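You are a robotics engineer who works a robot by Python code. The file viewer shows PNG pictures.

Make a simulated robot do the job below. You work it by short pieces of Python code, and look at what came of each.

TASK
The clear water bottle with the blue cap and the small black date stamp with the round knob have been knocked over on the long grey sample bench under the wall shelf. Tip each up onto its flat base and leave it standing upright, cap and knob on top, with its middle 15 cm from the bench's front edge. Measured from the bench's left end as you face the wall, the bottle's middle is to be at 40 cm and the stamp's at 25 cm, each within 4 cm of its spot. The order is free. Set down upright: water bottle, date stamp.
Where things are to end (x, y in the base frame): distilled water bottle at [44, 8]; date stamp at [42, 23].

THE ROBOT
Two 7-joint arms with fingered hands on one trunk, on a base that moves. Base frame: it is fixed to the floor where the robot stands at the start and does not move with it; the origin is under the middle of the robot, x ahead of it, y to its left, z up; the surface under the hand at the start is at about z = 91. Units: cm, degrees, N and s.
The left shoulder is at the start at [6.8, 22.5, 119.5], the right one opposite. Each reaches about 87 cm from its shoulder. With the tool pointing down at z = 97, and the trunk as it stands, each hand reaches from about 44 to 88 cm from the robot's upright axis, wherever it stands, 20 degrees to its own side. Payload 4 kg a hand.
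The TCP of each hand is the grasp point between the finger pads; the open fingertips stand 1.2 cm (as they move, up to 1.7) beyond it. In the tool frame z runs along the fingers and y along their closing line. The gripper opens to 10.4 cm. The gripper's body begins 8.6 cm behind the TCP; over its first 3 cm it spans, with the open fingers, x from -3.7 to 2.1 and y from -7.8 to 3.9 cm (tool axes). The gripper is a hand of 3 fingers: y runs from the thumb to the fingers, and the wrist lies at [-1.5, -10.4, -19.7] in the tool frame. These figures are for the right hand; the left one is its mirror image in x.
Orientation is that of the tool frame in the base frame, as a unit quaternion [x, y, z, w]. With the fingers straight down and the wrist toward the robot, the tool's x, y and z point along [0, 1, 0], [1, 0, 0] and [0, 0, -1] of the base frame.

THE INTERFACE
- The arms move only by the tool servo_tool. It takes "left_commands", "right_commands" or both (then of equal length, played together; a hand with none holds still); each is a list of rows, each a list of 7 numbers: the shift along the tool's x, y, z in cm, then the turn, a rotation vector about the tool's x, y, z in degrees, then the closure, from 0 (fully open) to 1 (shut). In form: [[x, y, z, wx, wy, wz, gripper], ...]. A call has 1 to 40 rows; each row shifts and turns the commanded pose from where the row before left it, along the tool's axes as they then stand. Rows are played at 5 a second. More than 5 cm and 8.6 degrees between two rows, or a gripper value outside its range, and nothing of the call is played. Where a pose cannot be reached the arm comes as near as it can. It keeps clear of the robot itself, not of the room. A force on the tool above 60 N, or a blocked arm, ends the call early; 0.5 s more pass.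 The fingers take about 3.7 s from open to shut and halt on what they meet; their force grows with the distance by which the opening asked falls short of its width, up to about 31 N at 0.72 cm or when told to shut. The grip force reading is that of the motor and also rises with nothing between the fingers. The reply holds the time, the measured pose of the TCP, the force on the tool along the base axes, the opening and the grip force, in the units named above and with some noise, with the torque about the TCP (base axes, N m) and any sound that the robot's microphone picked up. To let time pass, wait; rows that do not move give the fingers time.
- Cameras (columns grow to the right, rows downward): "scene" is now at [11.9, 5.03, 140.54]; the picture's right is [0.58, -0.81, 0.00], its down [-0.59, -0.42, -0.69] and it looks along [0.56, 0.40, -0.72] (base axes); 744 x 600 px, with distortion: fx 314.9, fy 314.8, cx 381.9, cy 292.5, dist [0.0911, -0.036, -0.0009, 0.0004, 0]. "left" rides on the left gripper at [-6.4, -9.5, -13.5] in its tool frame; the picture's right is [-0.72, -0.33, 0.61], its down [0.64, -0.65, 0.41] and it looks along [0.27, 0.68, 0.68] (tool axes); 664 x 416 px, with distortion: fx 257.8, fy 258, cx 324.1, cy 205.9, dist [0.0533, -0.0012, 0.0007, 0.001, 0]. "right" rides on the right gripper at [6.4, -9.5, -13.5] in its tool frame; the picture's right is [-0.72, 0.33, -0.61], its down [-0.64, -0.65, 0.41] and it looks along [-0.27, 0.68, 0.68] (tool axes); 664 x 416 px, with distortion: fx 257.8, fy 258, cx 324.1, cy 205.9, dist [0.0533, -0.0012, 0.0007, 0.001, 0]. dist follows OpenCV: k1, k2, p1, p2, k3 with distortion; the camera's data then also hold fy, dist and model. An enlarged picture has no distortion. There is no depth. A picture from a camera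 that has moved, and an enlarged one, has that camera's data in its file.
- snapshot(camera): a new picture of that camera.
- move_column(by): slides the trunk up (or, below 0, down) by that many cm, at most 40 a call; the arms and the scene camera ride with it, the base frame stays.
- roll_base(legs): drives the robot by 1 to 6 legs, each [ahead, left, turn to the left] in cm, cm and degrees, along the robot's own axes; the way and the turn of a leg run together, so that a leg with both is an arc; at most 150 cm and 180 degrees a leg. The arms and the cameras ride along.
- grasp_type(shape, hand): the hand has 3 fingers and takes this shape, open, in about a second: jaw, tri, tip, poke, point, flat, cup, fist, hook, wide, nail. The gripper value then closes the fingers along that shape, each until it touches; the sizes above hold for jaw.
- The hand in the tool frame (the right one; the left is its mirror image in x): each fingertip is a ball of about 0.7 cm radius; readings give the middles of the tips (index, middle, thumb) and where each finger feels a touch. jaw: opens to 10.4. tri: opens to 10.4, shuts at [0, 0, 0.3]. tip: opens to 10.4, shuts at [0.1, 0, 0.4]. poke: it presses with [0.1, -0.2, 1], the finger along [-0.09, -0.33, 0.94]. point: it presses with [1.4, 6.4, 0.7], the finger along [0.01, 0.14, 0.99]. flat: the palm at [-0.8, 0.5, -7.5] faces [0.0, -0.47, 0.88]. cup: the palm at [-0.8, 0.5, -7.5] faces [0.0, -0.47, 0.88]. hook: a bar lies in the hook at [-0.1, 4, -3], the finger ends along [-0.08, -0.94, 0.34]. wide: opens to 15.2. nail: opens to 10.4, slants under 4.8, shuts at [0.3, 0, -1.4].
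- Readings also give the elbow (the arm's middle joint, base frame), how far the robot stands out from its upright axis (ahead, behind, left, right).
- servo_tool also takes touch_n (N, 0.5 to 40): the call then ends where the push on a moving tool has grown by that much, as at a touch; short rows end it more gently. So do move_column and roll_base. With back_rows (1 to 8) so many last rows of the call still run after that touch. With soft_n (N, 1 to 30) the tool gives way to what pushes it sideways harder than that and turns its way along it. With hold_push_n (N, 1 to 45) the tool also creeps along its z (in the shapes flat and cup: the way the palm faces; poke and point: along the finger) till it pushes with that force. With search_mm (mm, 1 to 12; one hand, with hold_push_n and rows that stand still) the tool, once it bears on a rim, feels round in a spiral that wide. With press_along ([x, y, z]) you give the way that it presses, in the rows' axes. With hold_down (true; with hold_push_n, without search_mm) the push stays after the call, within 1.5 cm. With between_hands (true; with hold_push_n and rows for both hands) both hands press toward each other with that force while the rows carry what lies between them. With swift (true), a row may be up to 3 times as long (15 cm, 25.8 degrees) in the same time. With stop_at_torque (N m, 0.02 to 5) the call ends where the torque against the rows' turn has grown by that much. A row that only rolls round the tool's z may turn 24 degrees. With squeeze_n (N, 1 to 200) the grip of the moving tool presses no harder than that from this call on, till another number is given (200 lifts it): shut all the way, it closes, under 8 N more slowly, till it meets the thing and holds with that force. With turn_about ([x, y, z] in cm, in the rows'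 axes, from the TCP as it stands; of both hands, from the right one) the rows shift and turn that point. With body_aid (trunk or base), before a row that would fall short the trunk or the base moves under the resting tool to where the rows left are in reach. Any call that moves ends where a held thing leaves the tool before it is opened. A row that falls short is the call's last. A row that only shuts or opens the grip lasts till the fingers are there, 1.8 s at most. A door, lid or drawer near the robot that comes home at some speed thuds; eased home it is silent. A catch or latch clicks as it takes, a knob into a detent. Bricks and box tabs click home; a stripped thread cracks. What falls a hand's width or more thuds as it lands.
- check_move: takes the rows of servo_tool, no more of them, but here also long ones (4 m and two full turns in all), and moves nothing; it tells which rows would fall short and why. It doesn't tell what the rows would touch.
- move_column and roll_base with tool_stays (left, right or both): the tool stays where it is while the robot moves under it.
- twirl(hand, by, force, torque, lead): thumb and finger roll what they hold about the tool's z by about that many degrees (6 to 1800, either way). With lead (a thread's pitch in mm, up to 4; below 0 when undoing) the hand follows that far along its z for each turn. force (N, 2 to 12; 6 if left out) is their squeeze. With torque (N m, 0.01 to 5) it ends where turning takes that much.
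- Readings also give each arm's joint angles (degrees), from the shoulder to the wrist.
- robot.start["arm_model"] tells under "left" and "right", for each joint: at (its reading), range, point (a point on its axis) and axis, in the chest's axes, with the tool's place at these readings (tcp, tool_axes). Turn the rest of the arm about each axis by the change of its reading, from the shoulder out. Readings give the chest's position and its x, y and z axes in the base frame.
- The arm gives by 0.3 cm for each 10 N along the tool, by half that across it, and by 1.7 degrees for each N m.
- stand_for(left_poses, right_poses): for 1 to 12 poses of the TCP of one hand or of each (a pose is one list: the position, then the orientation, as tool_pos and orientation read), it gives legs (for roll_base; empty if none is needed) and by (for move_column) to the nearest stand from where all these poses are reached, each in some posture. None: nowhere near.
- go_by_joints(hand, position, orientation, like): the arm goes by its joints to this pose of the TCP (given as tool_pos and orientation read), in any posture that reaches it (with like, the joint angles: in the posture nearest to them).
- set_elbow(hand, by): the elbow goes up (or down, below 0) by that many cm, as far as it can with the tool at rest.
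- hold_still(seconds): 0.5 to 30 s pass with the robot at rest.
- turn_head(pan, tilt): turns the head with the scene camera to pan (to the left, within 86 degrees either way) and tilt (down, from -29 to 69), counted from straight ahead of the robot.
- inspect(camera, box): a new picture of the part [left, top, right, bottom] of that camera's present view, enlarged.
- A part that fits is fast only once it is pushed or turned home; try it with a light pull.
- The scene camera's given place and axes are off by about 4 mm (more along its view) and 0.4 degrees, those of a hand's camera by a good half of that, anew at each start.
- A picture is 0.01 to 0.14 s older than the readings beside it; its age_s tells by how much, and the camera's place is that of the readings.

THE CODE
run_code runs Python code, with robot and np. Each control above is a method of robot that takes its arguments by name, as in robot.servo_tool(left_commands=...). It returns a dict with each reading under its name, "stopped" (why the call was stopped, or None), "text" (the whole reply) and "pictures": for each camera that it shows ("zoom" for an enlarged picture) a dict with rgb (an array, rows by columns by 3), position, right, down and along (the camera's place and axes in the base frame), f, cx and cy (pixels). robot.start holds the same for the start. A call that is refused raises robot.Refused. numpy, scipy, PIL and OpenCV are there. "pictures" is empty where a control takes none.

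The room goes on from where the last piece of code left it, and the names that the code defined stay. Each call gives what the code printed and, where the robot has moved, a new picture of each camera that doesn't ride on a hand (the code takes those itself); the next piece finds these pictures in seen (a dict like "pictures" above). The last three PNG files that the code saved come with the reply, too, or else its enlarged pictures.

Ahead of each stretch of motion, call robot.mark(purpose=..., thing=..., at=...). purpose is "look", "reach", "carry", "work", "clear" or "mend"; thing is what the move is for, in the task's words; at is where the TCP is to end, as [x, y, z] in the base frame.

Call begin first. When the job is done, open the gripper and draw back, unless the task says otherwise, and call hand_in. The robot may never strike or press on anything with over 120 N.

Request:
begin()

```text
The code runs in /workdir/runs/start0.
clock: 0.0
left_tool_pos: [36.51, 49.16, 120.33]
left_orientation: [0.707, 0.707, 0.0, -0.001]
left_ft_force: [0.0, -1.0, 0.3]
left_torque: [-0.03, -0.01, 0.02]
left_finger_gap: 10.37
left_grasp_force: 0.1
left_shape: jaw
left_fingertips: [[-0.58, 5.81, 0.29], [1.08, 5.88, 0.35], [0.0, -5.89, 0.18]]
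left_joint angles: [-6.0, 76.9, 58.0, 114.5, 88.1, -106.8, 12.7]
left_elbow: [6.7, 54.12, 114.64]
right_tool_pos: [50.57, 6.46, 127.16]
right_orientation: [0.707, 0.707, -0.001, 0.0]
right_ft_force: [-0.2, 0.3, -0.5]
right_torque: [0.01, 0.02, 0.03]
right_finger_gap: 10.36
right_grasp_force: 0.0
right_shape: jaw
right_fingertips: [[0.67, 5.78, 0.35], [-1.14, 5.85, 0.44], [-0.05, -5.85, 0.22]]
right_joint angles: [110.8, 36.3, -58.3, 95.1, -100.6, 103.4, -100.0]
right_elbow: [37.45, -26.08, 136.48]
trunk travel left (down, up): [-61.0, 33.0]
robot x, y, heading: [0.08, 0.06, 0.2]
stands out: [58.2, 30.7, 60.6, 31.7]
chest position: [0.3, 0.18, 119.44]
chest axes: [[1.0, 0.0, -0.002], [0.0, 1.0, -0.0021], [0.002, 0.0021, 1.0]]
head pan, tilt: [35.5, 45.9]
at 0 s; pictures: scene
```

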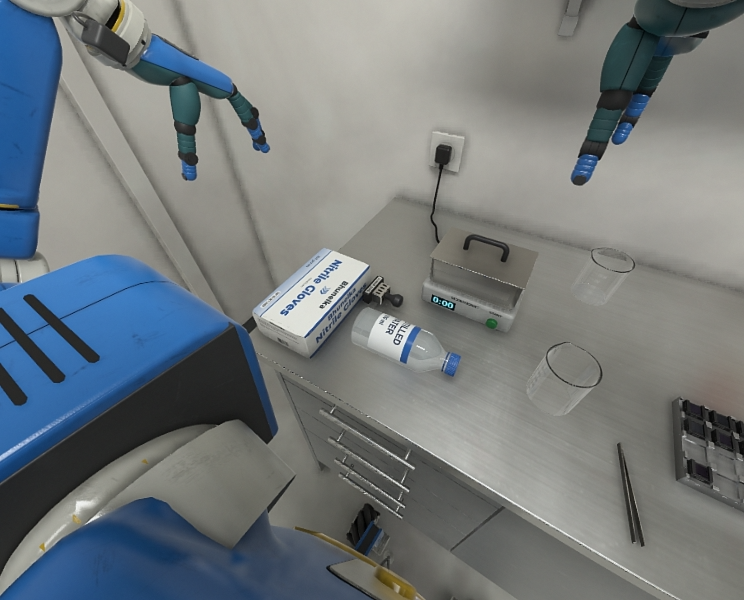

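```python
import json
print({k:(v if k not in('pictures',) else None) for k,v in robot.start.items()})
p=robot.start['pictures']['scene']
print({k:v for k,v in p.items() if k!='rgb'})
z1=robot.inspect(camera='scene',box=[320,250,490,390])
z2=robot.inspect(camera='scene',box=[345,260,420,320])
z3=robot.inspect(camera='scene',box=[230,170,560,450])
for z in (z1,z2,z3):
    print({k:v for k,v in z['pictures']['zoom'].items() if k!='rgb'}, z['pictures']['zoom']['rgb'].shape)
```

```text
{'stopped': None, 'text': 'clock: 0.0\nleft_tool_pos: [36.51, 49.16, 120.33]\nleft_orientation: [0.707, 0.707, 0.0, -0.001]\nleft_ft_force: [0.0, -1.0, 0.3]\nleft_torque: [-0.03, -0.01, 0.02]\nleft_finger_gap: 10.37\nleft_grasp_force: 0.1\nleft_shape: jaw\nleft_fingertips: [[-0.58, 5.81, 0.29], [1.08, 5.88, 0.35], [0.0, -5.89, 0.18]]\nleft_joint angles: [-6.0, 76.9, 58.0, 114.5, 88.1, -106.8, 12.7]\nleft_elbow: [6.7, 54.12, 114.64]\nright_tool_pos: [50.57, 6.46, 127.16]\nright_orientation: [0.707, 0.707, -0.001, 0.0]\nright_ft_force: [-0.2, 0.3, -0.5]\nright_torque: [0.01, 0.02, 0.03]\nright_finger_gap: 10.36\nright_grasp_force: 0.0\nright_shape: jaw\nright_fingertips: [[0.67, 5.78, 0.35], [-1.14, 5.85, 0.44], [-0.05, -5.85, 0.22]]\nright_joint angles: [110.8, 36.3, -58.3, 95.1, -100.6, 103.4, -100.0]\nright_elbow: [37.45, -26.08, 136.48]\ntrunk travel left (down, up): [-61.0, 33.0]\nrobot x, y, heading: [0.08, 0.06, 0.2]\nstands out: [58.2, 30.7, 60.6, 31.7]\nchest position: [0.3, 0.18, 119.44]\nchest axes: [[1.0, 0.0, -0.002], [0.0, 1.0, -0.0021], [0.002, 0.0021, 1.0]]\nhead pan, tilt: [35.5, 45.9]', 'clock': 0.0, 'left_tool_pos': [36.51, 49.16, 120.33], 'left_orientation': [0.707, 0.707, 0.0, -0.001], 'left_ft_force': [0.0, -1.0, 0.3], 'left_torque': [-0.03, -0.01, 0.02], 'left_finger_gap':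 10.37, 'left_grasp_force': 0.1, 'left_shape': 'jaw', 'left_fingertips': [[-0.58, 5.81, 0.29], [1.08, 5.88, 0.35], [0.0, -5.89, 0.18]], 'left_joint angles': [-6.0, 76.9, 58.0, 114.5, 88.1, -106.8, 12.7], 'left_elbow': [6.7, 54.12, 114.64], 'right_tool_pos': [50.57, 6.46, 127.16], 'right_orientation': [0.707, 0.707, -0.001, 0.0], 'right_ft_force': [-0.2, 0.3, -0.5], 'right_torque': [0.01, 0.02, 0.03], 'right_finger_gap': 10.36, 'right_grasp_force': 0.0, 'right_shape': 'jaw', 'right_fingertips': [[0.67, 5.78, 0.35], [-1.14, 5.85, 0.44], [-0.05, -5.85, 0.22]], 'right_joint angles': [110.8, 36.3, -58.3, 95.1, -100.6, 103.4, -100.0], 'right_elbow': [37.45, -26.08, 136.48], 'trunk travel left (down, up)': [-61.0, 33.0], 'robot x, y, heading': [0.08, 0.06, 0.2], 'stands out': [58.2, 30.7, 60.6, 31.7], 'chest position': [0.3, 0.18, 119.44], 'chest axes': [[1.0, 0.0, -0.002], [0.0, 1.0, -0.0021], [0.002, 0.0021, 1.0]], 'head pan, tilt': [35.5, 45.9], 'pictures': None, 'arm_model': {'left': {'at': [-5.98, 76.87, 58.03, 114.46, 88.13, -106.84, 12.69], 'range': [[-66.0, 170.0], [-23.0, 147.0], [-147.0, 147.0], [2.0, 144.0], [-164.0, 164.0], [-115.0, 115.0], [-172.0, 172.0]], 'point': [[6.77, 15.24, 0.13], [6.55, 22.24, 0.16], [6.05, 31.59, -1.98], [6.69, 54.02, -4.65], [13.12, 54.75, 3.83], [25.5, 50.11, 21.11], [28.82, 50.12, 16.73]], 'axis': [[0.0006, -0.9547, -0.2976], [0.9947, 0.031, -0.0976], [0.0522, -0.9735, 0.2225], [0.7972, -0.0936, -0.5964], [-0.569, 0.2133, -0.7942], [-0.1755, -0.975, -0.1362], [-0.6041, -0.0026, 0.7969]], 'slides': [False, False, False, False, False, False, False], 'tcp': [36.0, 48.67, 1.41], 'tool_axes': [[0.0004, 1.0, 0.0036], [1.0, -0.0004, 0.0028], [0.0028, 0.0036, -1.0]]}, 'right': {'at': [110.84, 36.3, -58.3, 95.1, -100.57, 103.41, -99.98], 'range':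 [[-66.0, 170.0], [-23.0, 147.0], [-147.0, 147.0], [2.0, 144.0], [-164.0, 164.0], [-115.0, 115.0], [-172.0, 172.0]], 'point': [[6.77, -15.76, 0.07], [8.69, -21.93, 2.74], [17.16, -23.99, 6.76], [37.15, -25.97, 17.13], [39.74, -16.56, 21.44], [39.61, 4.27, 27.75], [42.93, 4.28, 23.37]], 'axis': [[-0.0006, -0.956, 0.2935], [0.3574, -0.2743, -0.8928], [0.8823, -0.2144, 0.4191], [-0.4651, -0.2593, 0.8465], [-0.0059, 0.9571, 0.2899], [-0.7849, 0.1751, -0.5943], [0.604, 0.0028, -0.797]], 'slides': [False, False, False, False, False, False, False], 'tcp': [50.11, 5.85, 8.06], 'tool_axes': [[-0.0003, 1.0, 0.0033], [1.0, 0.0003, 0.0028], [0.0028, 0.0033, -1.0]]}}}
{'position': array([ 11.9 ,   5.03, 140.54]), 'right': array([ 5.814e-01, -8.136e-01,  6.000e-04]), 'down': array([-0.5861, -0.4193, -0.6933]), 'along': array([ 0.5644,  0.4027, -0.7206]), 'f': 314.9, 'cx': 381.9, 'cy': 292.5, 'fy': 314.8, 'dist': array([ 0.0911, -0.036 , -0.0009,  0.0004,  0.    ]), 'model': 'radial', 'age_s': 0.021}
{'position': array([ 11.9 ,   5.03, 140.54]), 'right': array([ 5.814e-01, -8.136e-01,  6.000e-04]), 'down': array([-0.5861, -0.4193, -0.6933]), 'along': array([ 0.5644,  0.4027, -0.7206]), 'f': 1364.2, 'cx': 273.9, 'cy': 183.7, 'age_s': 0.021} (603, 744, 3)
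{'position': array([ 11.9 ,   5.03, 140.54]), 'right': array([ 5.814e-01, -8.136e-01,  6.000e-04]), 'down': array([-0.5861, -0.4193, -0.6933]), 'along': array([ 0.5644,  0.4027, -0.7206]), 'f': 3129.4, 'cx': 366.2, 'cy': 325.8, 'age_s': 0.021} (603, 744, 3)
{'position': array([ 11.9 ,   5.03, 140.54]), 'right': array([ 5.814e-01, -8.136e-01,  6.000e-04]), 'down': array([-0.5861, -0.4193, -0.6933]), 'along': array([ 0.5644,  0.4027, -0.7206]), 'f': 689.2, 'cx': 345.0, 'cy': 264.3, 'age_s': 0.021} (603, 744, 3)
at 0 s; pictures: 002_zoom.png, 003_zoom.png, 004_zoom.png
```

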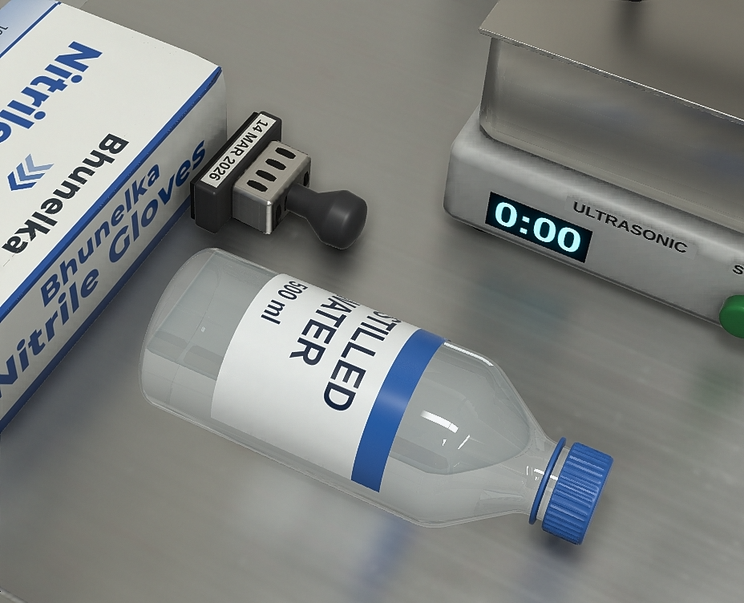

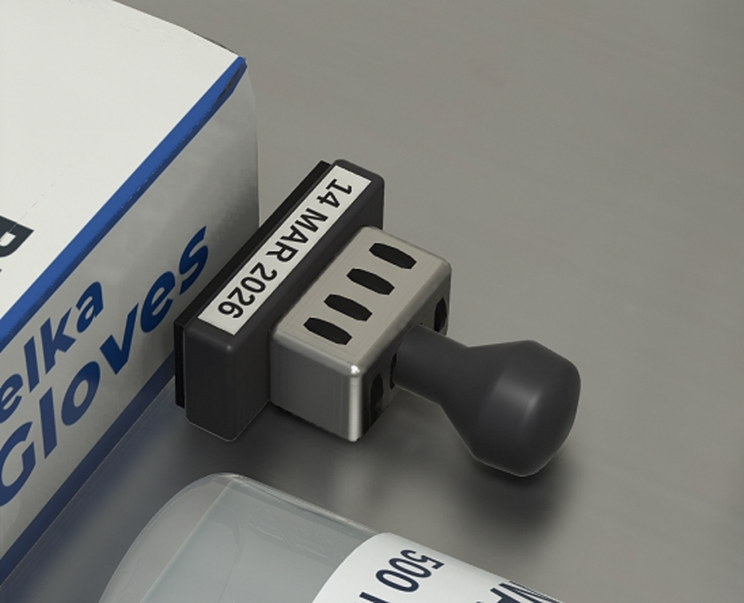

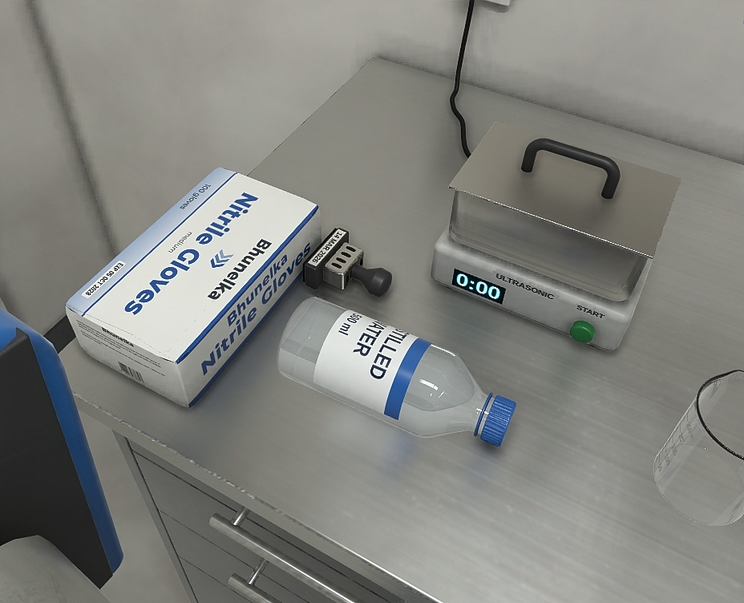

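```python
from PIL import Image
import cv2
from scipy.spatial.transform import Rotation as Rot
L0=robot.snapshot(camera='left')['pictures']['left']
R0=robot.snapshot(camera='right')['pictures']['right']
S0=robot.start['pictures']['scene']
Z1,Z2,Z3=[z['pictures']['zoom'] for z in (z1,z2,z3)]
for n,p in (('L0',L0),('R0',R0)):
    Image.fromarray(p['rgb']).resize((1328,832),Image.LANCZOS).save(n+'.png')
    print({k:v for k,v in p.items() if k!='rgb'})
def ray(p,u,v):
    fy=p.get('fy',p['f'])
    if 'dist' in p:
        K=np.array([[p['f'],0,p['cx']],[0,fy,p['cy']],[0,0,1.]])
        x,y=cv2.undistortPoints(np.array([[[u,v]]],float),K,np.array(p['dist'],float)).ravel()
    else:
        x,y=(u-p['cx'])/p['f'],(v-p['cy'])/fy
    d=np.array(p['along'])+x*np.array(p['right'])+y*np.array(p['down'])
    return np.array(p['position'],float),d/np.linalg.norm(d)
def onz(p,u,v,z):
    o,d=ray(p,u,v); return o+d*(z-o[2])/d[2]
def proj(p,X):
    X=np.atleast_2d(X)-np.array(p['position'])
    c=np.stack([X@np.array(p['right']),X@np.array(p['down']),X@np.array(p['along'])],1)
    K=np.array([[p['f'],0,p['cx']],[0,p.get('fy',p['f']),p['cy']],[0,0,1.]])
    return cv2.projectPoints(c,np.zeros(3),np.zeros(3),K,np.array(p.get('dist',np.zeros(5)),float))[0].reshape(-1,2)
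def tri(obs):
    A=np.zeros((3,3));b=np.zeros(3);rs=[]
    for p,u,v in obs:
        o,d=ray(p,u,v);M=np.eye(3)-np.outer(d,d);A+=M;b+=M@o;rs.append((o,M))
    X=np.linalg.solve(A,b)
    return X,[round(float(np.linalg.norm(M@(X-o))),2) for o,M in rs]
np.set_printoptions(precision=2,suppress=True)
for n,uv in dict(backleft=(377,57),left=(247,173),front1=(78,397),front2=(420,600),boxb1=(190,407),boxb0=(80,347),ultra1=(433,277),ultra2=(618,352)).items():
    print(n,onz(Z3,*uv,91))
print('front',onz(S0,650,590,91))
```

```text
{'position': array([ 26.8 ,  42.87, 133.89]), 'right': array([-0.3257, -0.7199, -0.613 ]), 'down': array([-0.6523,  0.6404, -0.4055]), 'along': array([ 0.6845,  0.2678, -0.6781]), 'f': 257.8, 'cx': 324.1, 'cy': 205.9, 'fy': 258.0, 'dist': array([ 0.0533, -0.0012,  0.0007,  0.001 ,  0.    ]), 'model': 'radial', 'age_s': 0.027}
{'position': array([ 41.29,  12.8 , 140.72]), 'right': array([ 0.3285, -0.7181,  0.6135]), 'down': array([-0.6531, -0.642 , -0.4016]), 'along': array([ 0.6823, -0.2688, -0.6799]), 'f': 257.8, 'cx': 324.1, 'cy': 205.9, 'fy': 258.0, 'dist': array([ 0.0533, -0.0012,  0.0007,  0.001 ,  0.    ]), 'model': 'radial', 'age_s': 0.023}
backleft [86.17 52.54 91.  ]
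left [55.97 50.24 91.  ]
front1 [25.02 41.98 91.  ]
front2 [27.92 10.18 91.  ]
boxb1 [29.8  33.62 91.  ]
boxb0 [28.57 46.02 91.  ]
ultra1 [54.32 24.7  91.  ]
ultra2 [56.02  6.69 91.  ]
front [ 30.64 -18.2   91.  ]
at 0 s; pictures: L0.png, R0.png
```

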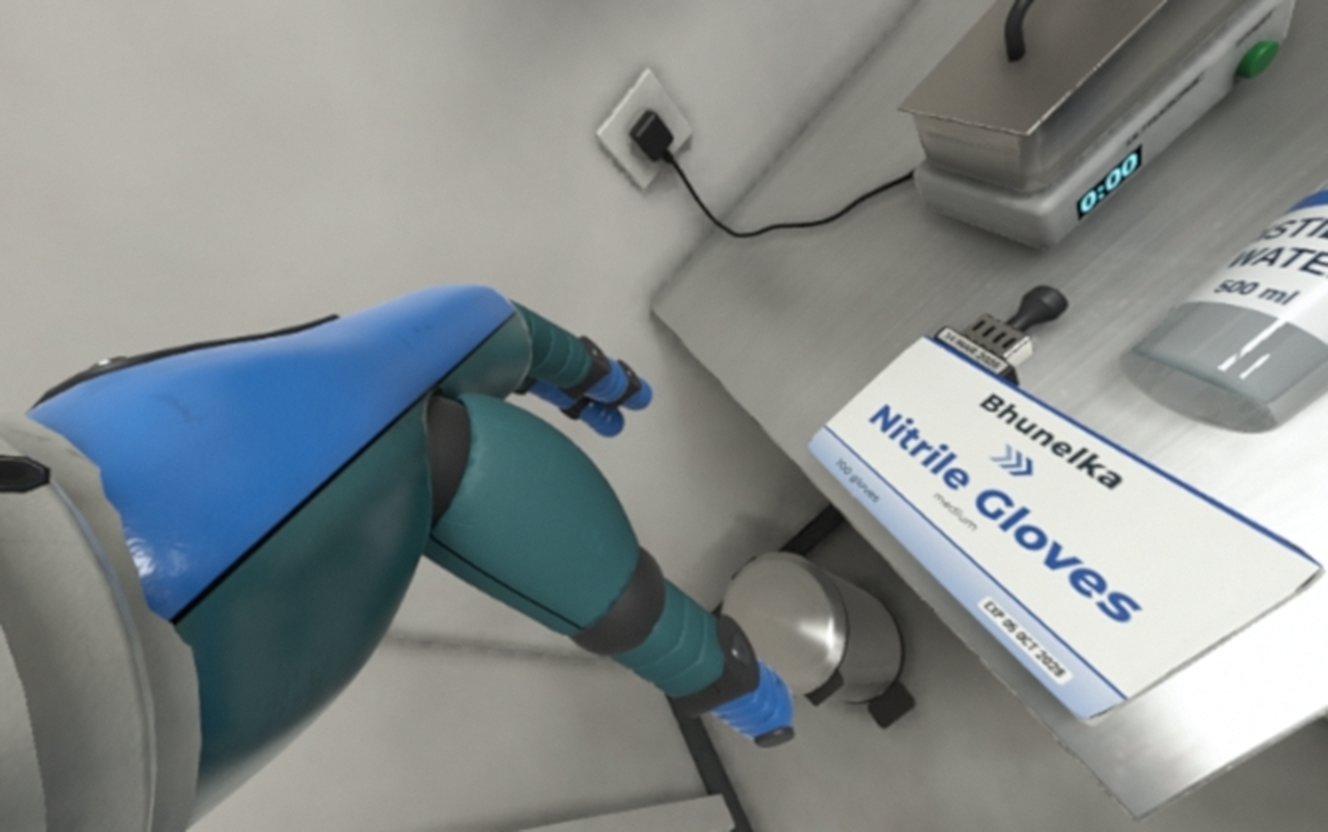

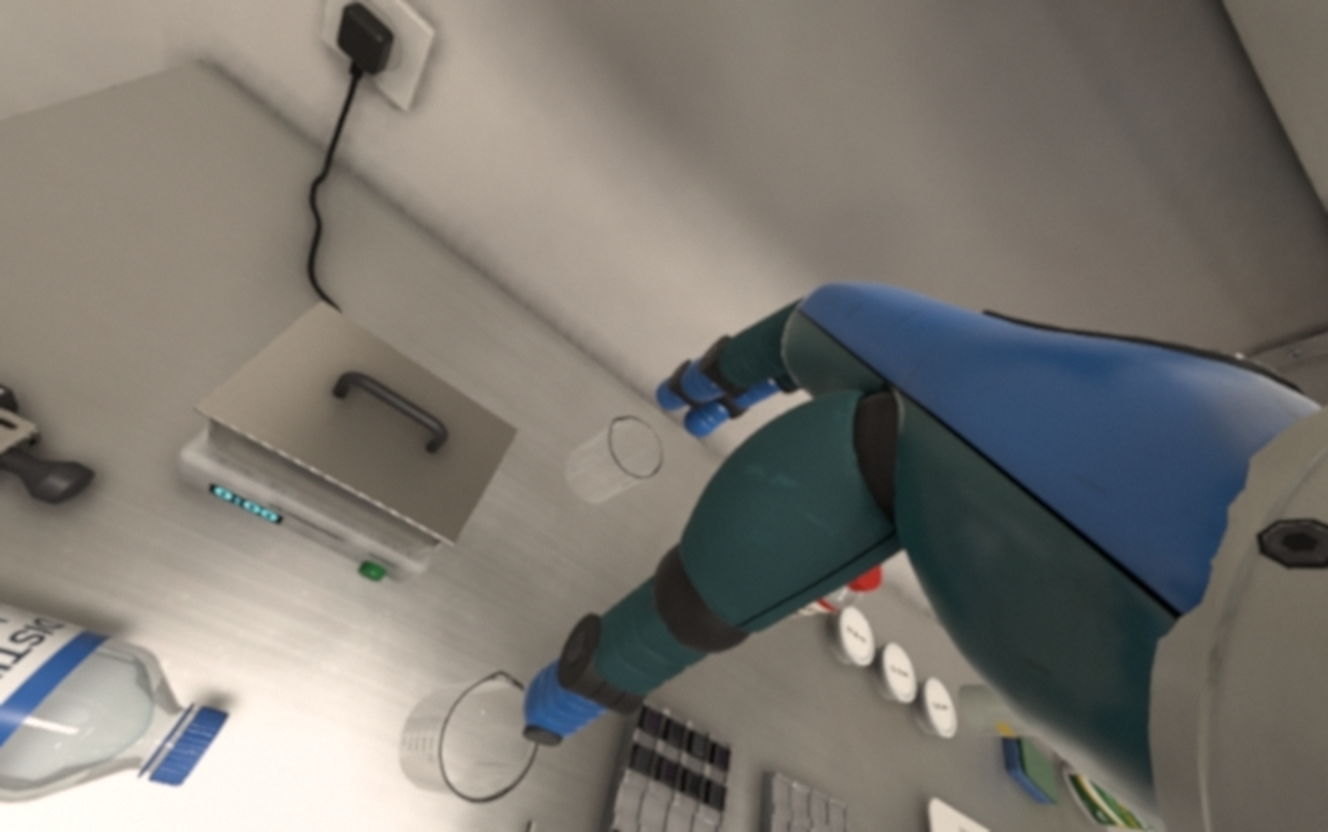

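```python
ZL1=robot.inspect(camera='left',box=[450,110,570,210])['pictures']['zoom']
ZL2=robot.inspect(camera='left',box=[500,60,664,230])['pictures']['zoom']
ZR1=robot.inspect(camera='right',box=[0,170,200,416])['pictures']['zoom']
for z in (ZL1,ZL2,ZR1): print({k:v for k,v in z.items() if k!='rgb'},z['rgb'].shape)
```

```text
{'position': array([ 26.8 ,  42.87, 133.89]), 'right': array([-0.33, -0.72, -0.61]), 'down': array([-0.65,  0.64, -0.41]), 'along': array([ 0.68,  0.27, -0.68]), 'f': 1091.5, 'cx': -426.8, 'cy': 398.0, 'age_s': 0.027} (415, 664, 3)
{'position': array([ 26.8 ,  42.87, 133.89]), 'right': array([-0.33, -0.72, -0.61]), 'down': array([-0.65,  0.64, -0.41]), 'along': array([ 0.68,  0.27, -0.68]), 'f': 652.7, 'cx': -161.3, 'cy': 355.6, 'age_s': 0.027} (415, 664, 3)
{'position': array([ 41.29,  12.8 , 140.72]), 'right': array([ 0.33, -0.72,  0.61]), 'down': array([-0.65, -0.64, -0.4 ]), 'along': array([ 0.68, -0.27, -0.68]), 'f': 452.3, 'cx': 571.7, 'cy': 62.1, 'age_s': 0.023} (415, 664, 3)
at 0 s; pictures: 007_zoom.png, 008_zoom.png, 009_zoom.png
```

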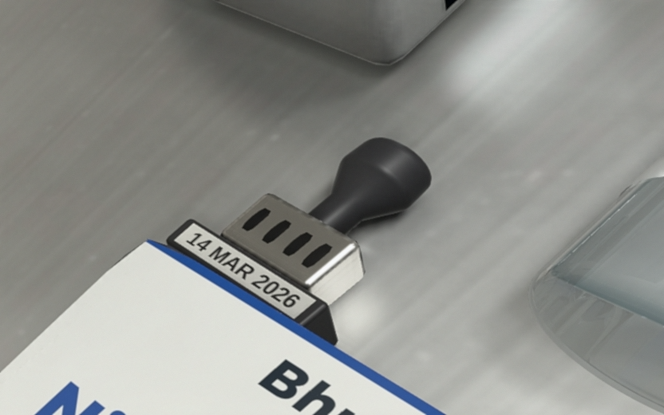

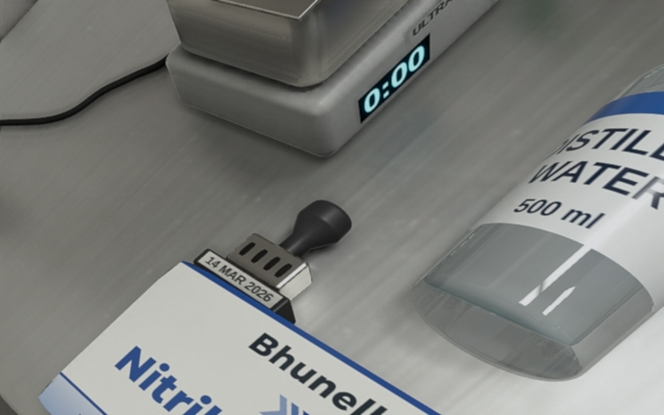

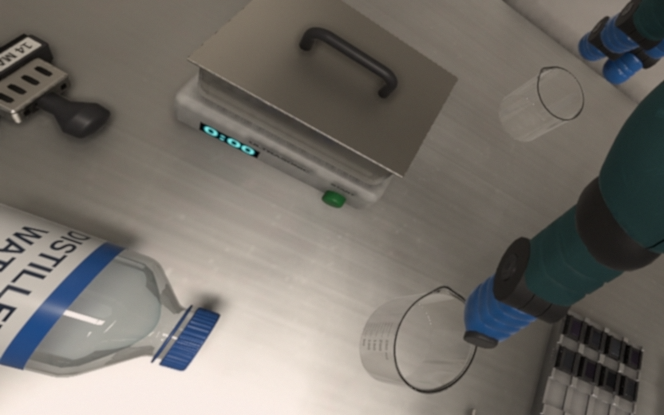

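```python
P={
'backleft':[(Z3,377,57),(L0,651/2,311/2),(R0,203/2,60/2)],
'lidFL':[(Z3,448,187),(L0,1029/2,136/2),(ZR1,188,59)],
'lidFR':[(Z3,653,257),(ZR1,402,177)],
'lidBL':[(Z3,496,122),(L0,898/2,108/2),(R0,322/2,302/2)],
'lidBR':[(Z3,682,177),(ZR1,458,78)],
'button':[(Z3,582,331),(L0,1258/2,60/2),(ZR1,333,199)],
'boxTopBR':[(Z2,245,59),(ZL1,149,240)],
'boxTopFR':[(Z3,178,364),(L0,1324/2,569/2)],
'slot1':[(Z2,393,256),(ZL1,256,219),(ZR1,44,71)],
'slot4':[(Z2,327,331),(ZL1,317,256)],
'label_a':[(Z2,335,166),(ZL1,174,241)],
'label_b':[(Z2,371,181),(ZL1,193,224)],
'label_c':[(Z2,234,334),(ZL1,316,300)],
'label_d':[(Z2,197,317),(ZL1,295,319)],
'knob':[(Z2,522,408),(ZL1,385,178),(ZR1,84,119)],
'metalcorner':[(Z2,355,370),(ZL1,356,244)],
'basebot':[(Z2,230,441),(ZL1,338,342)],
'cap':[(Z1,578,493),(ZR1,190,338)],
'500':[(Z1,277,301),(ZL2,545,213)],
'beakerrim':[(S0,574,365),(ZR1,437,342)],
'ultrabot':[(Z1,447,212),(ZL2,325,157)],
}
T={}
for k,o in P.items():
    T[k],e=tri(o);print(k,T[k],e)
print('frontleft',onz(L0,1136/2,819/2,91))
```

```text
backleft [87.02 53.19 89.91] [0.44, 0.64, 0.21]
lidFL [ 53.65  23.71 103.33] [0.39, 0.24, 0.4]
lidFR [ 55.84   7.04 102.96] [0.31, 0.31]
lidBL [ 64.5   24.8  103.38] [0.34, 0.15, 0.31]
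lidBR [ 66.71   8.18 103.13] [0.31, 0.31]
button [53.82  9.54 94.23] [0.41, 0.18, 0.38]
boxTopBR [49.79 35.12 98.19] [0.0, 0.0]
boxTopFR [29.37 32.95 98.05] [0.06, 0.06]
slot1 [50.52 31.48 93.97] [0.34, 0.2, 0.33]
slot4 [47.43 31.33 94.5 ] [0.04, 0.04]
label_a [51.22 33.88 94.82] [0.03, 0.03]
label_b [51.3  33.   94.79] [0.03, 0.03]
label_c [45.97 32.58 94.88] [0.04, 0.04]
label_d [45.87 33.46 94.91] [0.02, 0.02]
knob [49.44 27.51 92.74] [0.28, 0.25, 0.34]
metalcorner [46.96 30.28 94.41] [0.05, 0.05]
basebot [45.61 32.51 92.03] [0.05, 0.05]
cap [41.42 11.36 94.51] [0.31, 0.31]
500 [39.91 24.64 98.58] [0.26, 0.26]
beakerrim [ 47.71  -3.21 100.45] [0.36, 0.36]
ultrabot [52.84 24.   92.61] [0.08, 0.08]
frontleft [24.46 45.81 91.  ]
at 0 s; pictures: none, as the robot has not moved
```

```python
from scipy.optimize import least_squares
def raydist(p,u,v,c,a):
    o,d=ray(p,u,v);n=np.cross(d,a);n/=np.linalg.norm(n);return abs((c-o)@n)
sil=[(Z1,283,274),(Z1,445,338),(Z1,212,418),(Z1,379,492),(Z1,352,483),(ZL2,478,224),(ZL2,606,107),(ZL2,652,303)]
silR=[(ZR1,125,249),(ZR1,3,203),(ZR1,22,369)]
def f(x,s):
    c=np.array([x[0],20,x[1]]);a=np.array([np.sin(x[2]),-np.cos(x[2]),0])
    return [raydist(p,u,v,c,a)-x[3] for p,u,v in s]
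for s in (sil,sil+silR):
    r=least_squares(f,[40.5,95,0.1,3.4],args=(s,));print(r.x,np.degrees(r.x[2]),r.fun)
ZH=robot.inspect(camera='scene',box=[40,0,300,200])['pictures']['zoom']
ZB=robot.inspect(camera='scene',box=[345,295,470,385])['pictures']['zoom']
ZL3=robot.inspect(camera='left',box=[500,250,664,416])['pictures']['zoom']
```

```text
[39.88 95.44  0.14  3.31] 8.146612134268766 [-0.03 -0.02 -0.05 -0.05  0.06  0.02  0.02  0.04]
[40.2  94.87  0.13  3.41] 7.667787225494952 [-0.07 -0.01 -0.11 -0.17 -0.05 -0.22 -0.17  0.19  0.2   0.29  0.14]
at 0 s; pictures: 010_zoom.png, 011_zoom.png, 012_zoom.png
```

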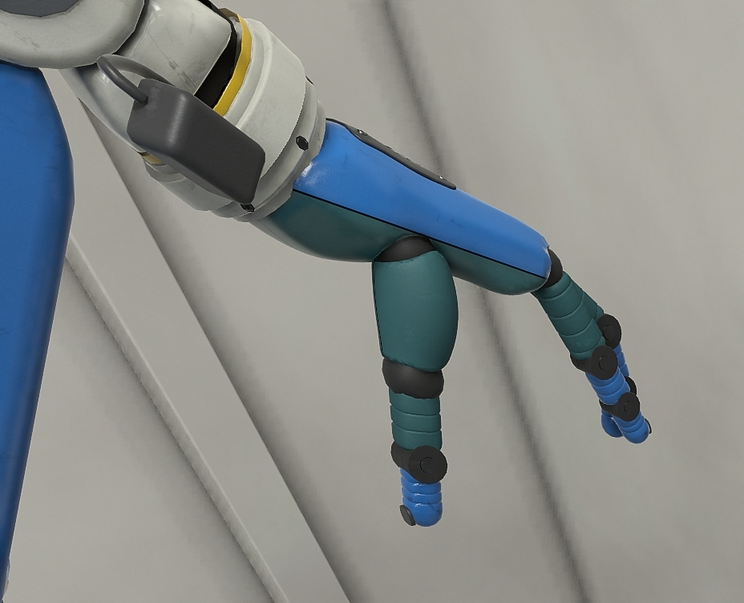

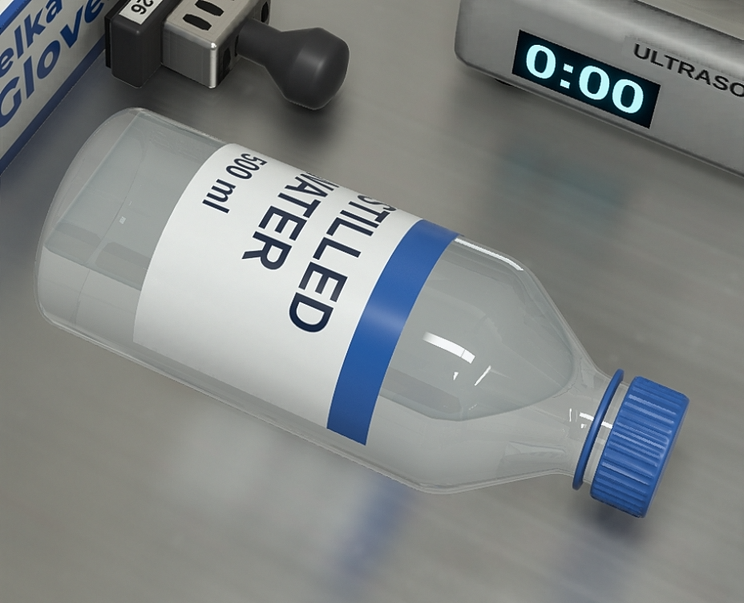

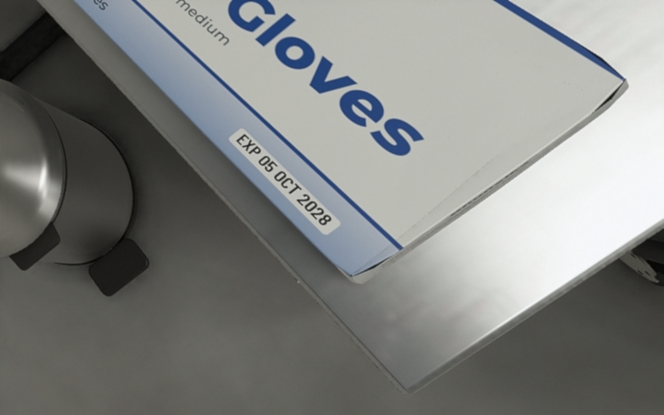

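```python
ZH2=robot.inspect(camera='scene',box=[550,90,670,200])['pictures']['zoom']
ZH3=robot.inspect(camera='scene',box=[165,110,285,195])['pictures']['zoom']
st=robot.start
def tips(st,h):
    R=Rot.from_quat(st[h+'_orientation']).as_matrix();return np.array(st[h+'_tool_pos'])+np.array(st[h+'_fingertips'])@R.T
def draw(p,pts,name,rad=None,scale=1):
    im=cv2.resize(np.ascontiguousarray(p['rgb']),None,fx=scale,fy=scale,interpolation=cv2.INTER_CUBIC)
    for X,uv in zip(pts,proj(p,pts)):
        r=1 if rad is None else rad*p['f']/((X-p['position'])@p['along'])*scale
        if np.all(np.abs(uv)<5000): cv2.circle(im,(int(round(uv[0]*scale)),int(round(uv[1]*scale))),int(round(r)),(255,0,0),1)
    Image.fromarray(im).save(name)
print(proj(ZH2,tips(st,'right')),proj(ZH3,tips(st,'left')))
draw(ZH2,tips(st,'right'),'a.png',0.7);draw(ZH3,tips(st,'left'),'b.png',0.7);draw(L0,tips(st,'left'),'c.png',0.7,2)
```

```text
[[342.26 231.4 ]
 [440.79 255.56]
 [249.77 457.07]] [[620.57 276.39]
 [578.35 261.56]
 [166.32 450.18]]
at 0 s; pictures: a.png, b.png, c.png
```

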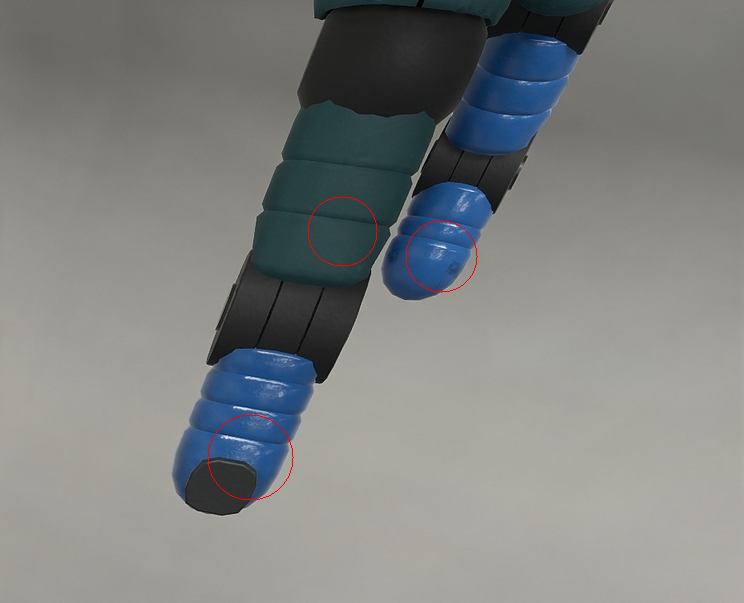

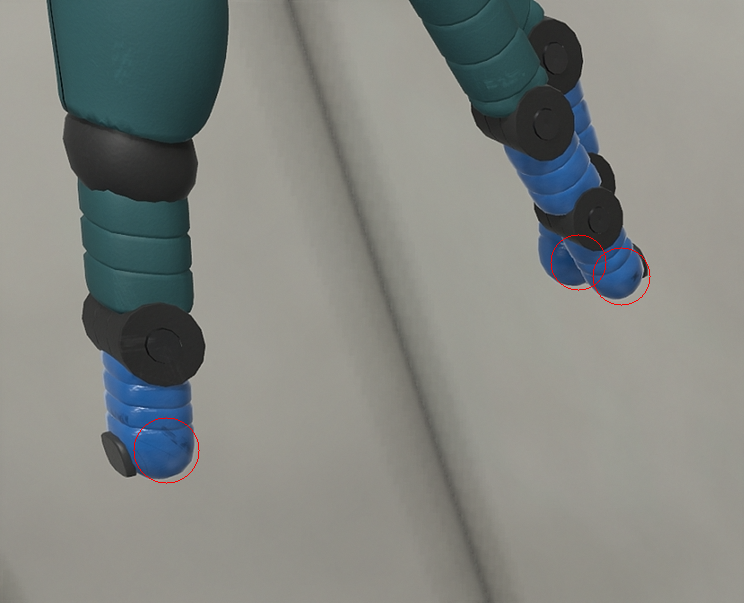

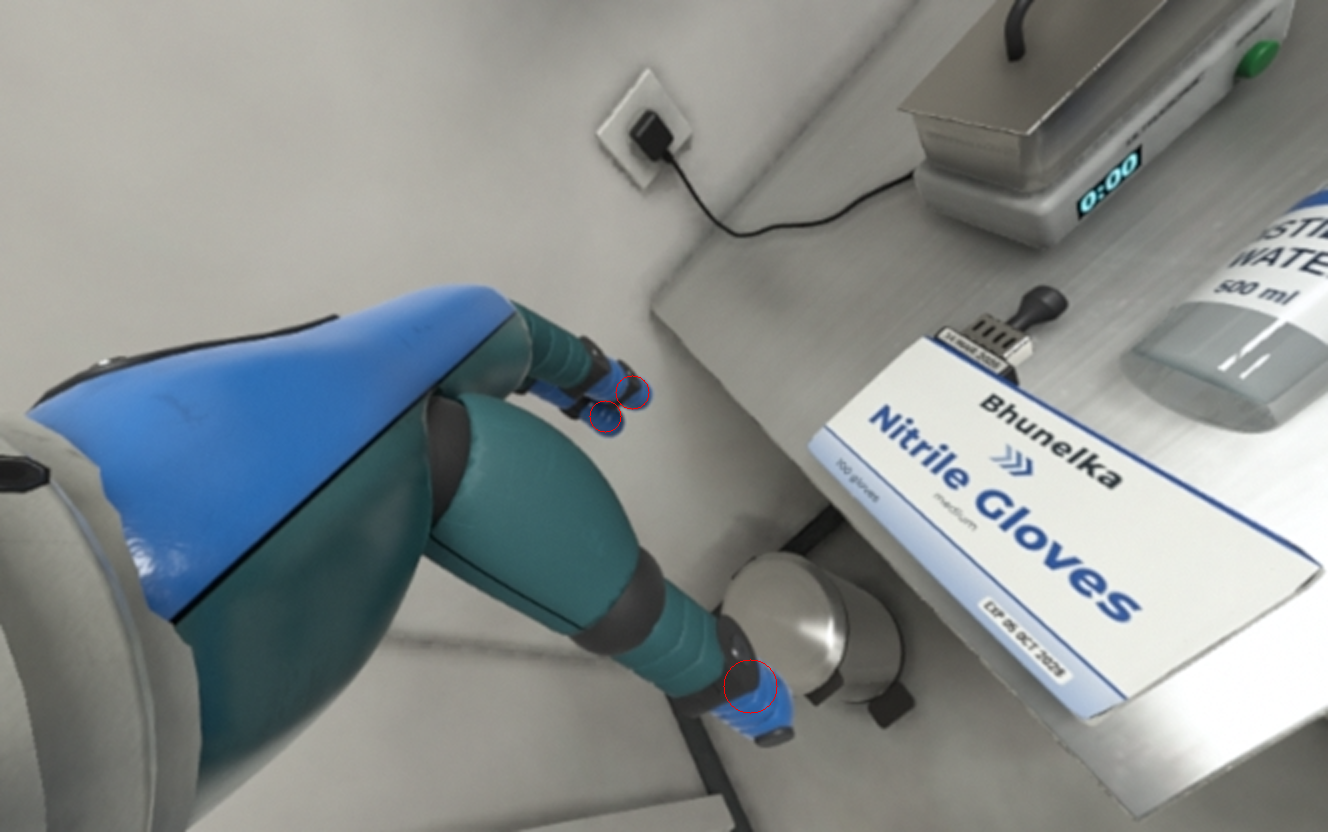

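```python
def camid(p):
    pos=np.array(p['position'])
    return int(np.argmin([np.linalg.norm(pos-q['position']) for q in (S0,L0,R0)]))
def corr(p,c):
    q=dict(p);A=np.stack([p['right'],p['down'],p['along']],1)
    B=A@Rot.from_rotvec(np.radians(c[3:])).as_matrix()
    q['position']=np.array(p['position'])+A@c[:3];q['right'],q['down'],q['along']=B.T
    return q
use=[k for k in P if k not in('500','beakerrim','ultrabot')]
tl,tr=tips(st,'left'),tips(st,'right')
known=[(ZH2,421,261,tr[1]),(ZH3,614,268,tl[0]),(ZH3,570,254,tl[1]),(L0,635/2,393/2,tl[0]),(L0,607/2,419/2,tl[1]),(R0,673/2,394/2,tr[0]),(R0,702/2,420/2,tr[1])]
def res(x):
    C=x[:18].reshape(3,6);r=[]
    for i,(sp,sr) in enumerate(((.3,.3),(.17,.17),(.17,.17))):
        r+=list(C[i,:3]/np.array([sp,sp,sp*1.5]))+list(C[i,3:]/sr)
    for j,k in enumerate(use):
        X=x[18+3*j:21+3*j]
        for p,u,v in P[k]:
            o,d=ray(corr(p,C[camid(p)]),u,v);r+=list(np.cross(d,X-o)/(0.25 if k=='backleft' else .08))
    for p,u,v,X in known:
        o,d=ray(corr(p,C[camid(p)]),u,v);r+=list(np.cross(d,X-o)/.12)
    return np.array(r)
r=least_squares(res,np.r_[np.zeros(18),np.concatenate([T[k] for k in use])],diff_step=None,x_scale=1.0,jac='3-point')
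CC=r.x[:18].reshape(3,6);print(CC,r.cost)
def cz(p,i=None): return corr(p,CC[camid(p) if i is None else i])
for k,o in P.items():
    T[k],e=tri([(cz(p),u,v) for p,u,v in o]);print(k,T[k],e)
s=[(cz(p),u,v) for p,u,v in sil+silR]
r=least_squares(f,[40.5,95,0.1,3.4],args=(s,));print(r.x,np.degrees(r.x[2]),r.fun)
bx=r.x
for z in (91,91.5):
    print(z,onz(cz(ZL3),407,393,z),onz(cz(ZL3),663,243,z),onz(cz(Z3),78,397,z),onz(cz(Z3),420,600,z),onz(cz(Z3),377,57,z),onz(cz(Z3),247,173,z),onz(cz(ZL3),0,0,z))
```

```text
[[ 0.25 -0.01 -0.14 -0.13  0.04 -0.23]
 [-0.05 -0.04  0.22  0.01 -0.07  0.17]
 [-0.38  0.13  0.   -0.05 -0.07 -0.05]] 14.525603725089503
backleft [86.68 53.05 89.98] [0.54, 0.44, 0.15]
lidFL [ 53.61  23.72 103.24] [0.07, 0.04, 0.07]
lidFR [ 55.44   7.02 103.31] [0.02, 0.02]
lidBL [ 64.42  24.83 103.29] [0.01, 0.05, 0.04]
lidBR [ 66.08   8.17 103.54] [0.02, 0.02]
button [53.83  9.54 94.06] [0.02, 0.02, 0.01]
boxTopBR [50.26 35.15 97.64] [0.01, 0.01]
boxTopFR [29.61 32.97 97.43] [0.08, 0.08]
slot1 [50.5  31.48 93.86] [0.03, 0.04, 0.03]
slot4 [47.89 31.32 93.88] [0.02, 0.02]
label_a [51.71 33.9  94.22] [0.02, 0.02]
label_b [51.8  33.01 94.19] [0.01, 0.01]
label_c [46.41 32.59 94.27] [0.02, 0.02]
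label_d [46.31 33.48 94.29] [0.0, 0.0]
knob [49.43 27.52 92.61] [0.05, 0.03, 0.06]
metalcorner [47.41 30.26 93.79] [0.02, 0.02]
basebot [46.06 32.52 91.35] [0.03, 0.03]
cap [41.22 11.26 94.85] [0.01, 0.01]
500 [40.28 24.55 98.02] [0.21, 0.21]
beakerrim [ 47.47  -3.17 100.73] [0.01, 0.01]
ultrabot [53.36 23.9  91.99] [0.03, 0.03]
[40.04 95.21  0.13  3.38] 7.390563026687139 [-0.15 -0.03 -0.02 -0.14 -0.02 -0.06  0.01 -0.02  0.08  0.14  0.2 ]
91 [24.6  45.99 91.  ] [25.34 35.07 91.  ] [25.   41.52 91.  ] [28.01  9.77 91.  ] [86.02 52.18 91.  ] [55.87 49.83 91.  ] [49.94 50.75 91.  ]
91.5 [24.63 45.95 91.5 ] [25.36 35.16 91.5 ] [24.87 41.15 91.5 ] [27.85  9.72 91.5 ] [85.27 51.7  91.5 ] [55.43 49.37 91.5 ] [49.67 50.66 91.5 ]
at 0 s; pictures: none, as the robot has not moved
```

```python
def rings(c,a,prof):
    a=a/np.linalg.norm(a);u=np.cross(a,[1,0,0.1]);u/=np.linalg.norm(u);v=np.cross(a,u)
    t=np.linspace(0,2*np.pi,48)
    return [c+a*h+r*(np.outer(np.cos(t),u)+np.outer(np.sin(t),v)) for h,r in prof]
def drawl(p,lines,name,scale=1):
    im=cv2.resize(np.ascontiguousarray(p['rgb']),None,fx=scale,fy=scale,interpolation=cv2.INTER_CUBIC)
    for l in lines:
        cv2.polylines(im,[np.round(((proj(p,l)+.5)*scale-.5)*16).astype(np.int32)],False,(255,0,0),1,cv2.LINE_AA,4)
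    Image.fromarray(im).save(name)
yb=np.radians(7.4);ab=np.array([np.sin(yb),-np.cos(yb),0])
cb=np.array([40.15,20,94.8])
prof=[(-9.6,3.5),(-5.9,3.55),(0.7,3.55),(1.75,3.55),(3.6,3.55),(7.5,1.8),(8.0,1.8),(9.6,1.8)]
for p,n in ((ZB,'a'),(ZL2,'b'),(ZR1,'c')): drawl(cz(p),rings(cb,ab,prof),n+'.png',1.5)
```

```text
at 0 s; pictures: a.png, b.png, c.png
```

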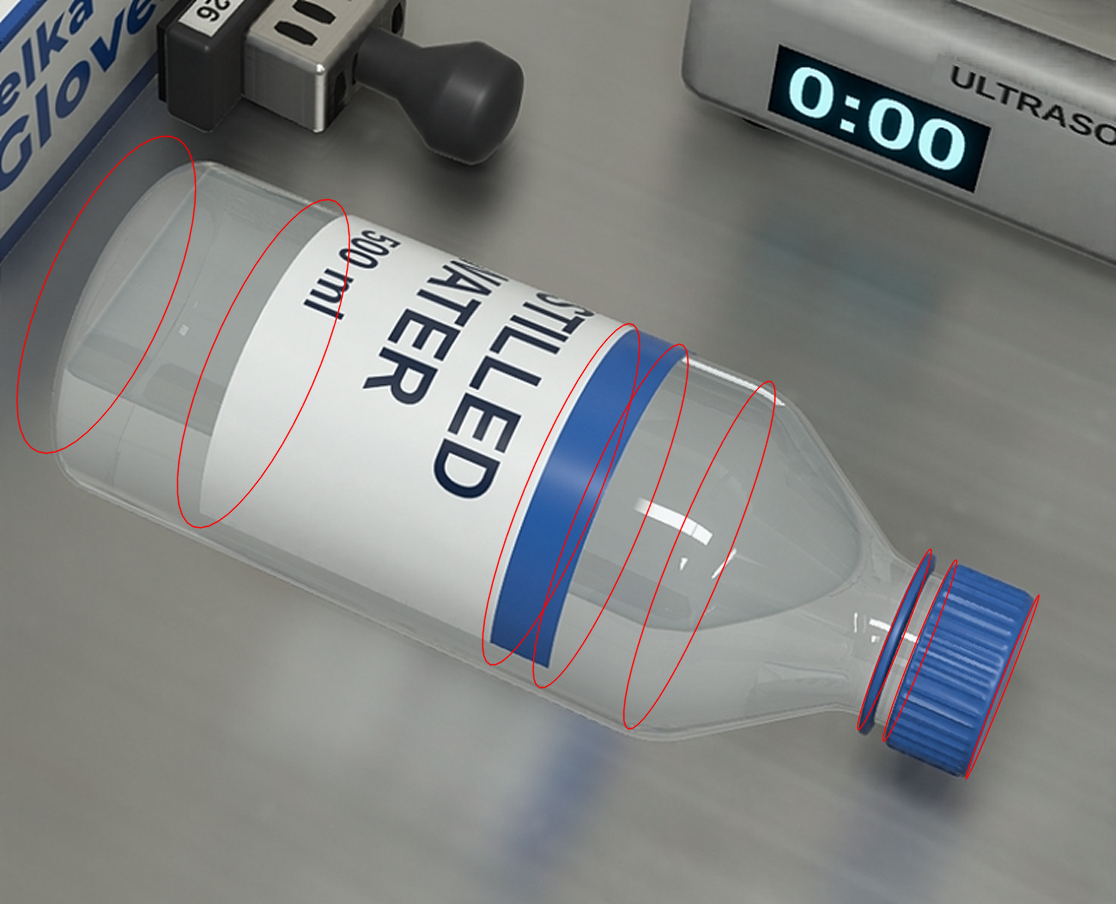

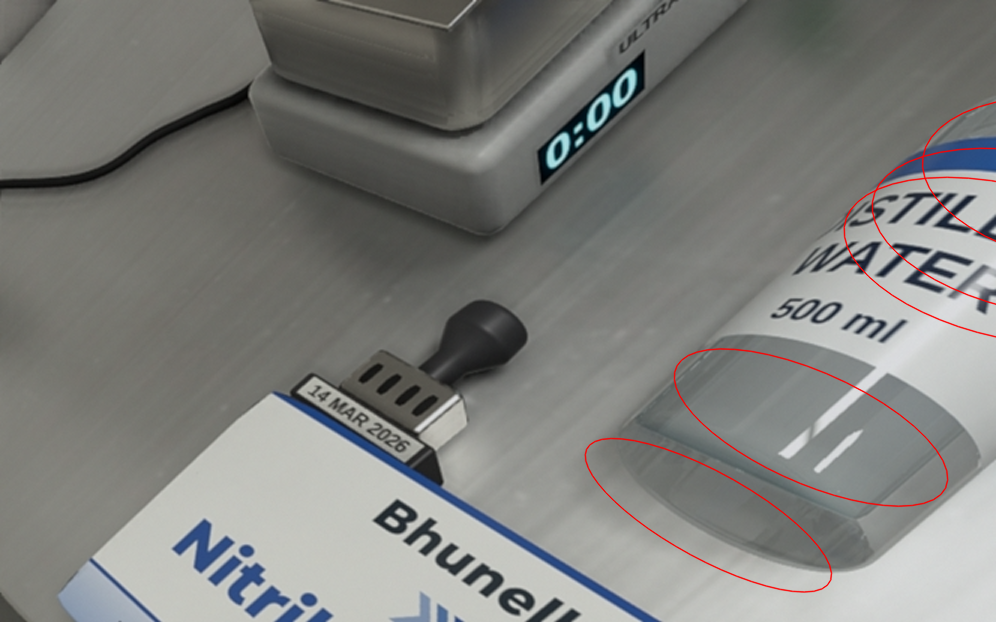

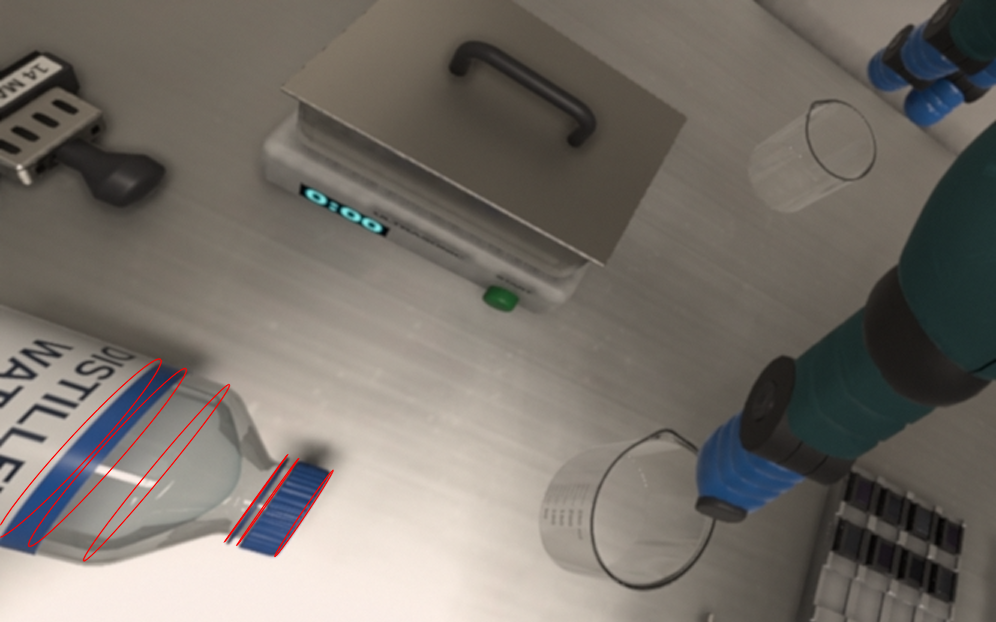

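```python
def pose(st,h): return np.array(st[h+'_tool_pos'],float),Rot.from_quat(st[h+'_orientation']).as_matrix()
p0,R0m=pose(st,'left')
def intool(p,u,v,xt):
    o,d=ray(p,u,v);o=R0m.T@(o-p0);d=R0m.T@d;return o+d*(xt-o[0])/d[0]
zh=cz(ZH)
for n,(u,v,x) in dict(mcp=(545,268,-1.2),mcpback=(562,255,-1.2),pip=(594,358,-1),dip=(621,404,-.8),tip=(637,432,-.6),midpip=(604,330,1.4),thbase=(405,250,-.5),thmcp=(413,378,0),thip=(418,460,0),thtip=(422,510,0),handtop=(330,120,0.5),handtop2=(440,175,0.5),handbot=(270,220,0.5),handbot2=(340,258,0.5),fl_top=(270,35,1),fl_bot=(200,208,1),cam_f=(250,175,-6.4),cam_b=(150,105,-7.7),cable=(103,62,-7),wr=(130,50,1.5),wrbot=(60,68,1.5)).items():
    print(n,intool(zh,u,v,x))
print(proj(zh,p0+R0m@np.array([1.5,-10.4,-19.7])),proj(zh,p0+R0m@np.array([-6.4,-9.5,-13.5])))
ZH4=robot.inspect(camera='scene',box=[0,0,200,150])['pictures']['zoom']
ZU=robot.inspect(camera='scene',box=[400,220,550,340])['pictures']['zoom']
```

```text
mcp [-1.2   2.85 -7.95]
mcpback [-1.2   3.87 -8.25]
pip [-1.    4.22 -3.8 ]
dip [-0.8   5.19 -1.3 ]
tip [-0.6   5.85  0.38]
midpip [ 1.4   6.81 -3.95]
thbase [-0.5  -2.65 -9.61]
thmcp [ 0.   -4.1  -5.05]
thip [ 0.   -5.31 -1.92]
thtip [ 0.   -6.05  0.12]
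handtop [  0.5   -3.1  -13.74]
handtop2 [  0.5    0.41 -11.53]
handbot [  0.5   -6.66 -11.21]
handbot2 [ 0.5  -4.79 -9.61]
fl_top [  1.    -3.77 -16.15]
fl_bot [  1.    -8.54 -11.84]
cam_f [ -6.4   -9.4  -13.77]
cam_b [ -7.7  -11.58 -15.8 ]
cable [ -7.   -11.92 -16.68]
wr [  1.5   -8.11 -16.06]
wrbot [  1.5  -10.29 -15.8 ]
[[ -39.61 -108.02]] [[251.67 186.44]]
at 0 s; pictures: 015_zoom.png, 016_zoom.png
```

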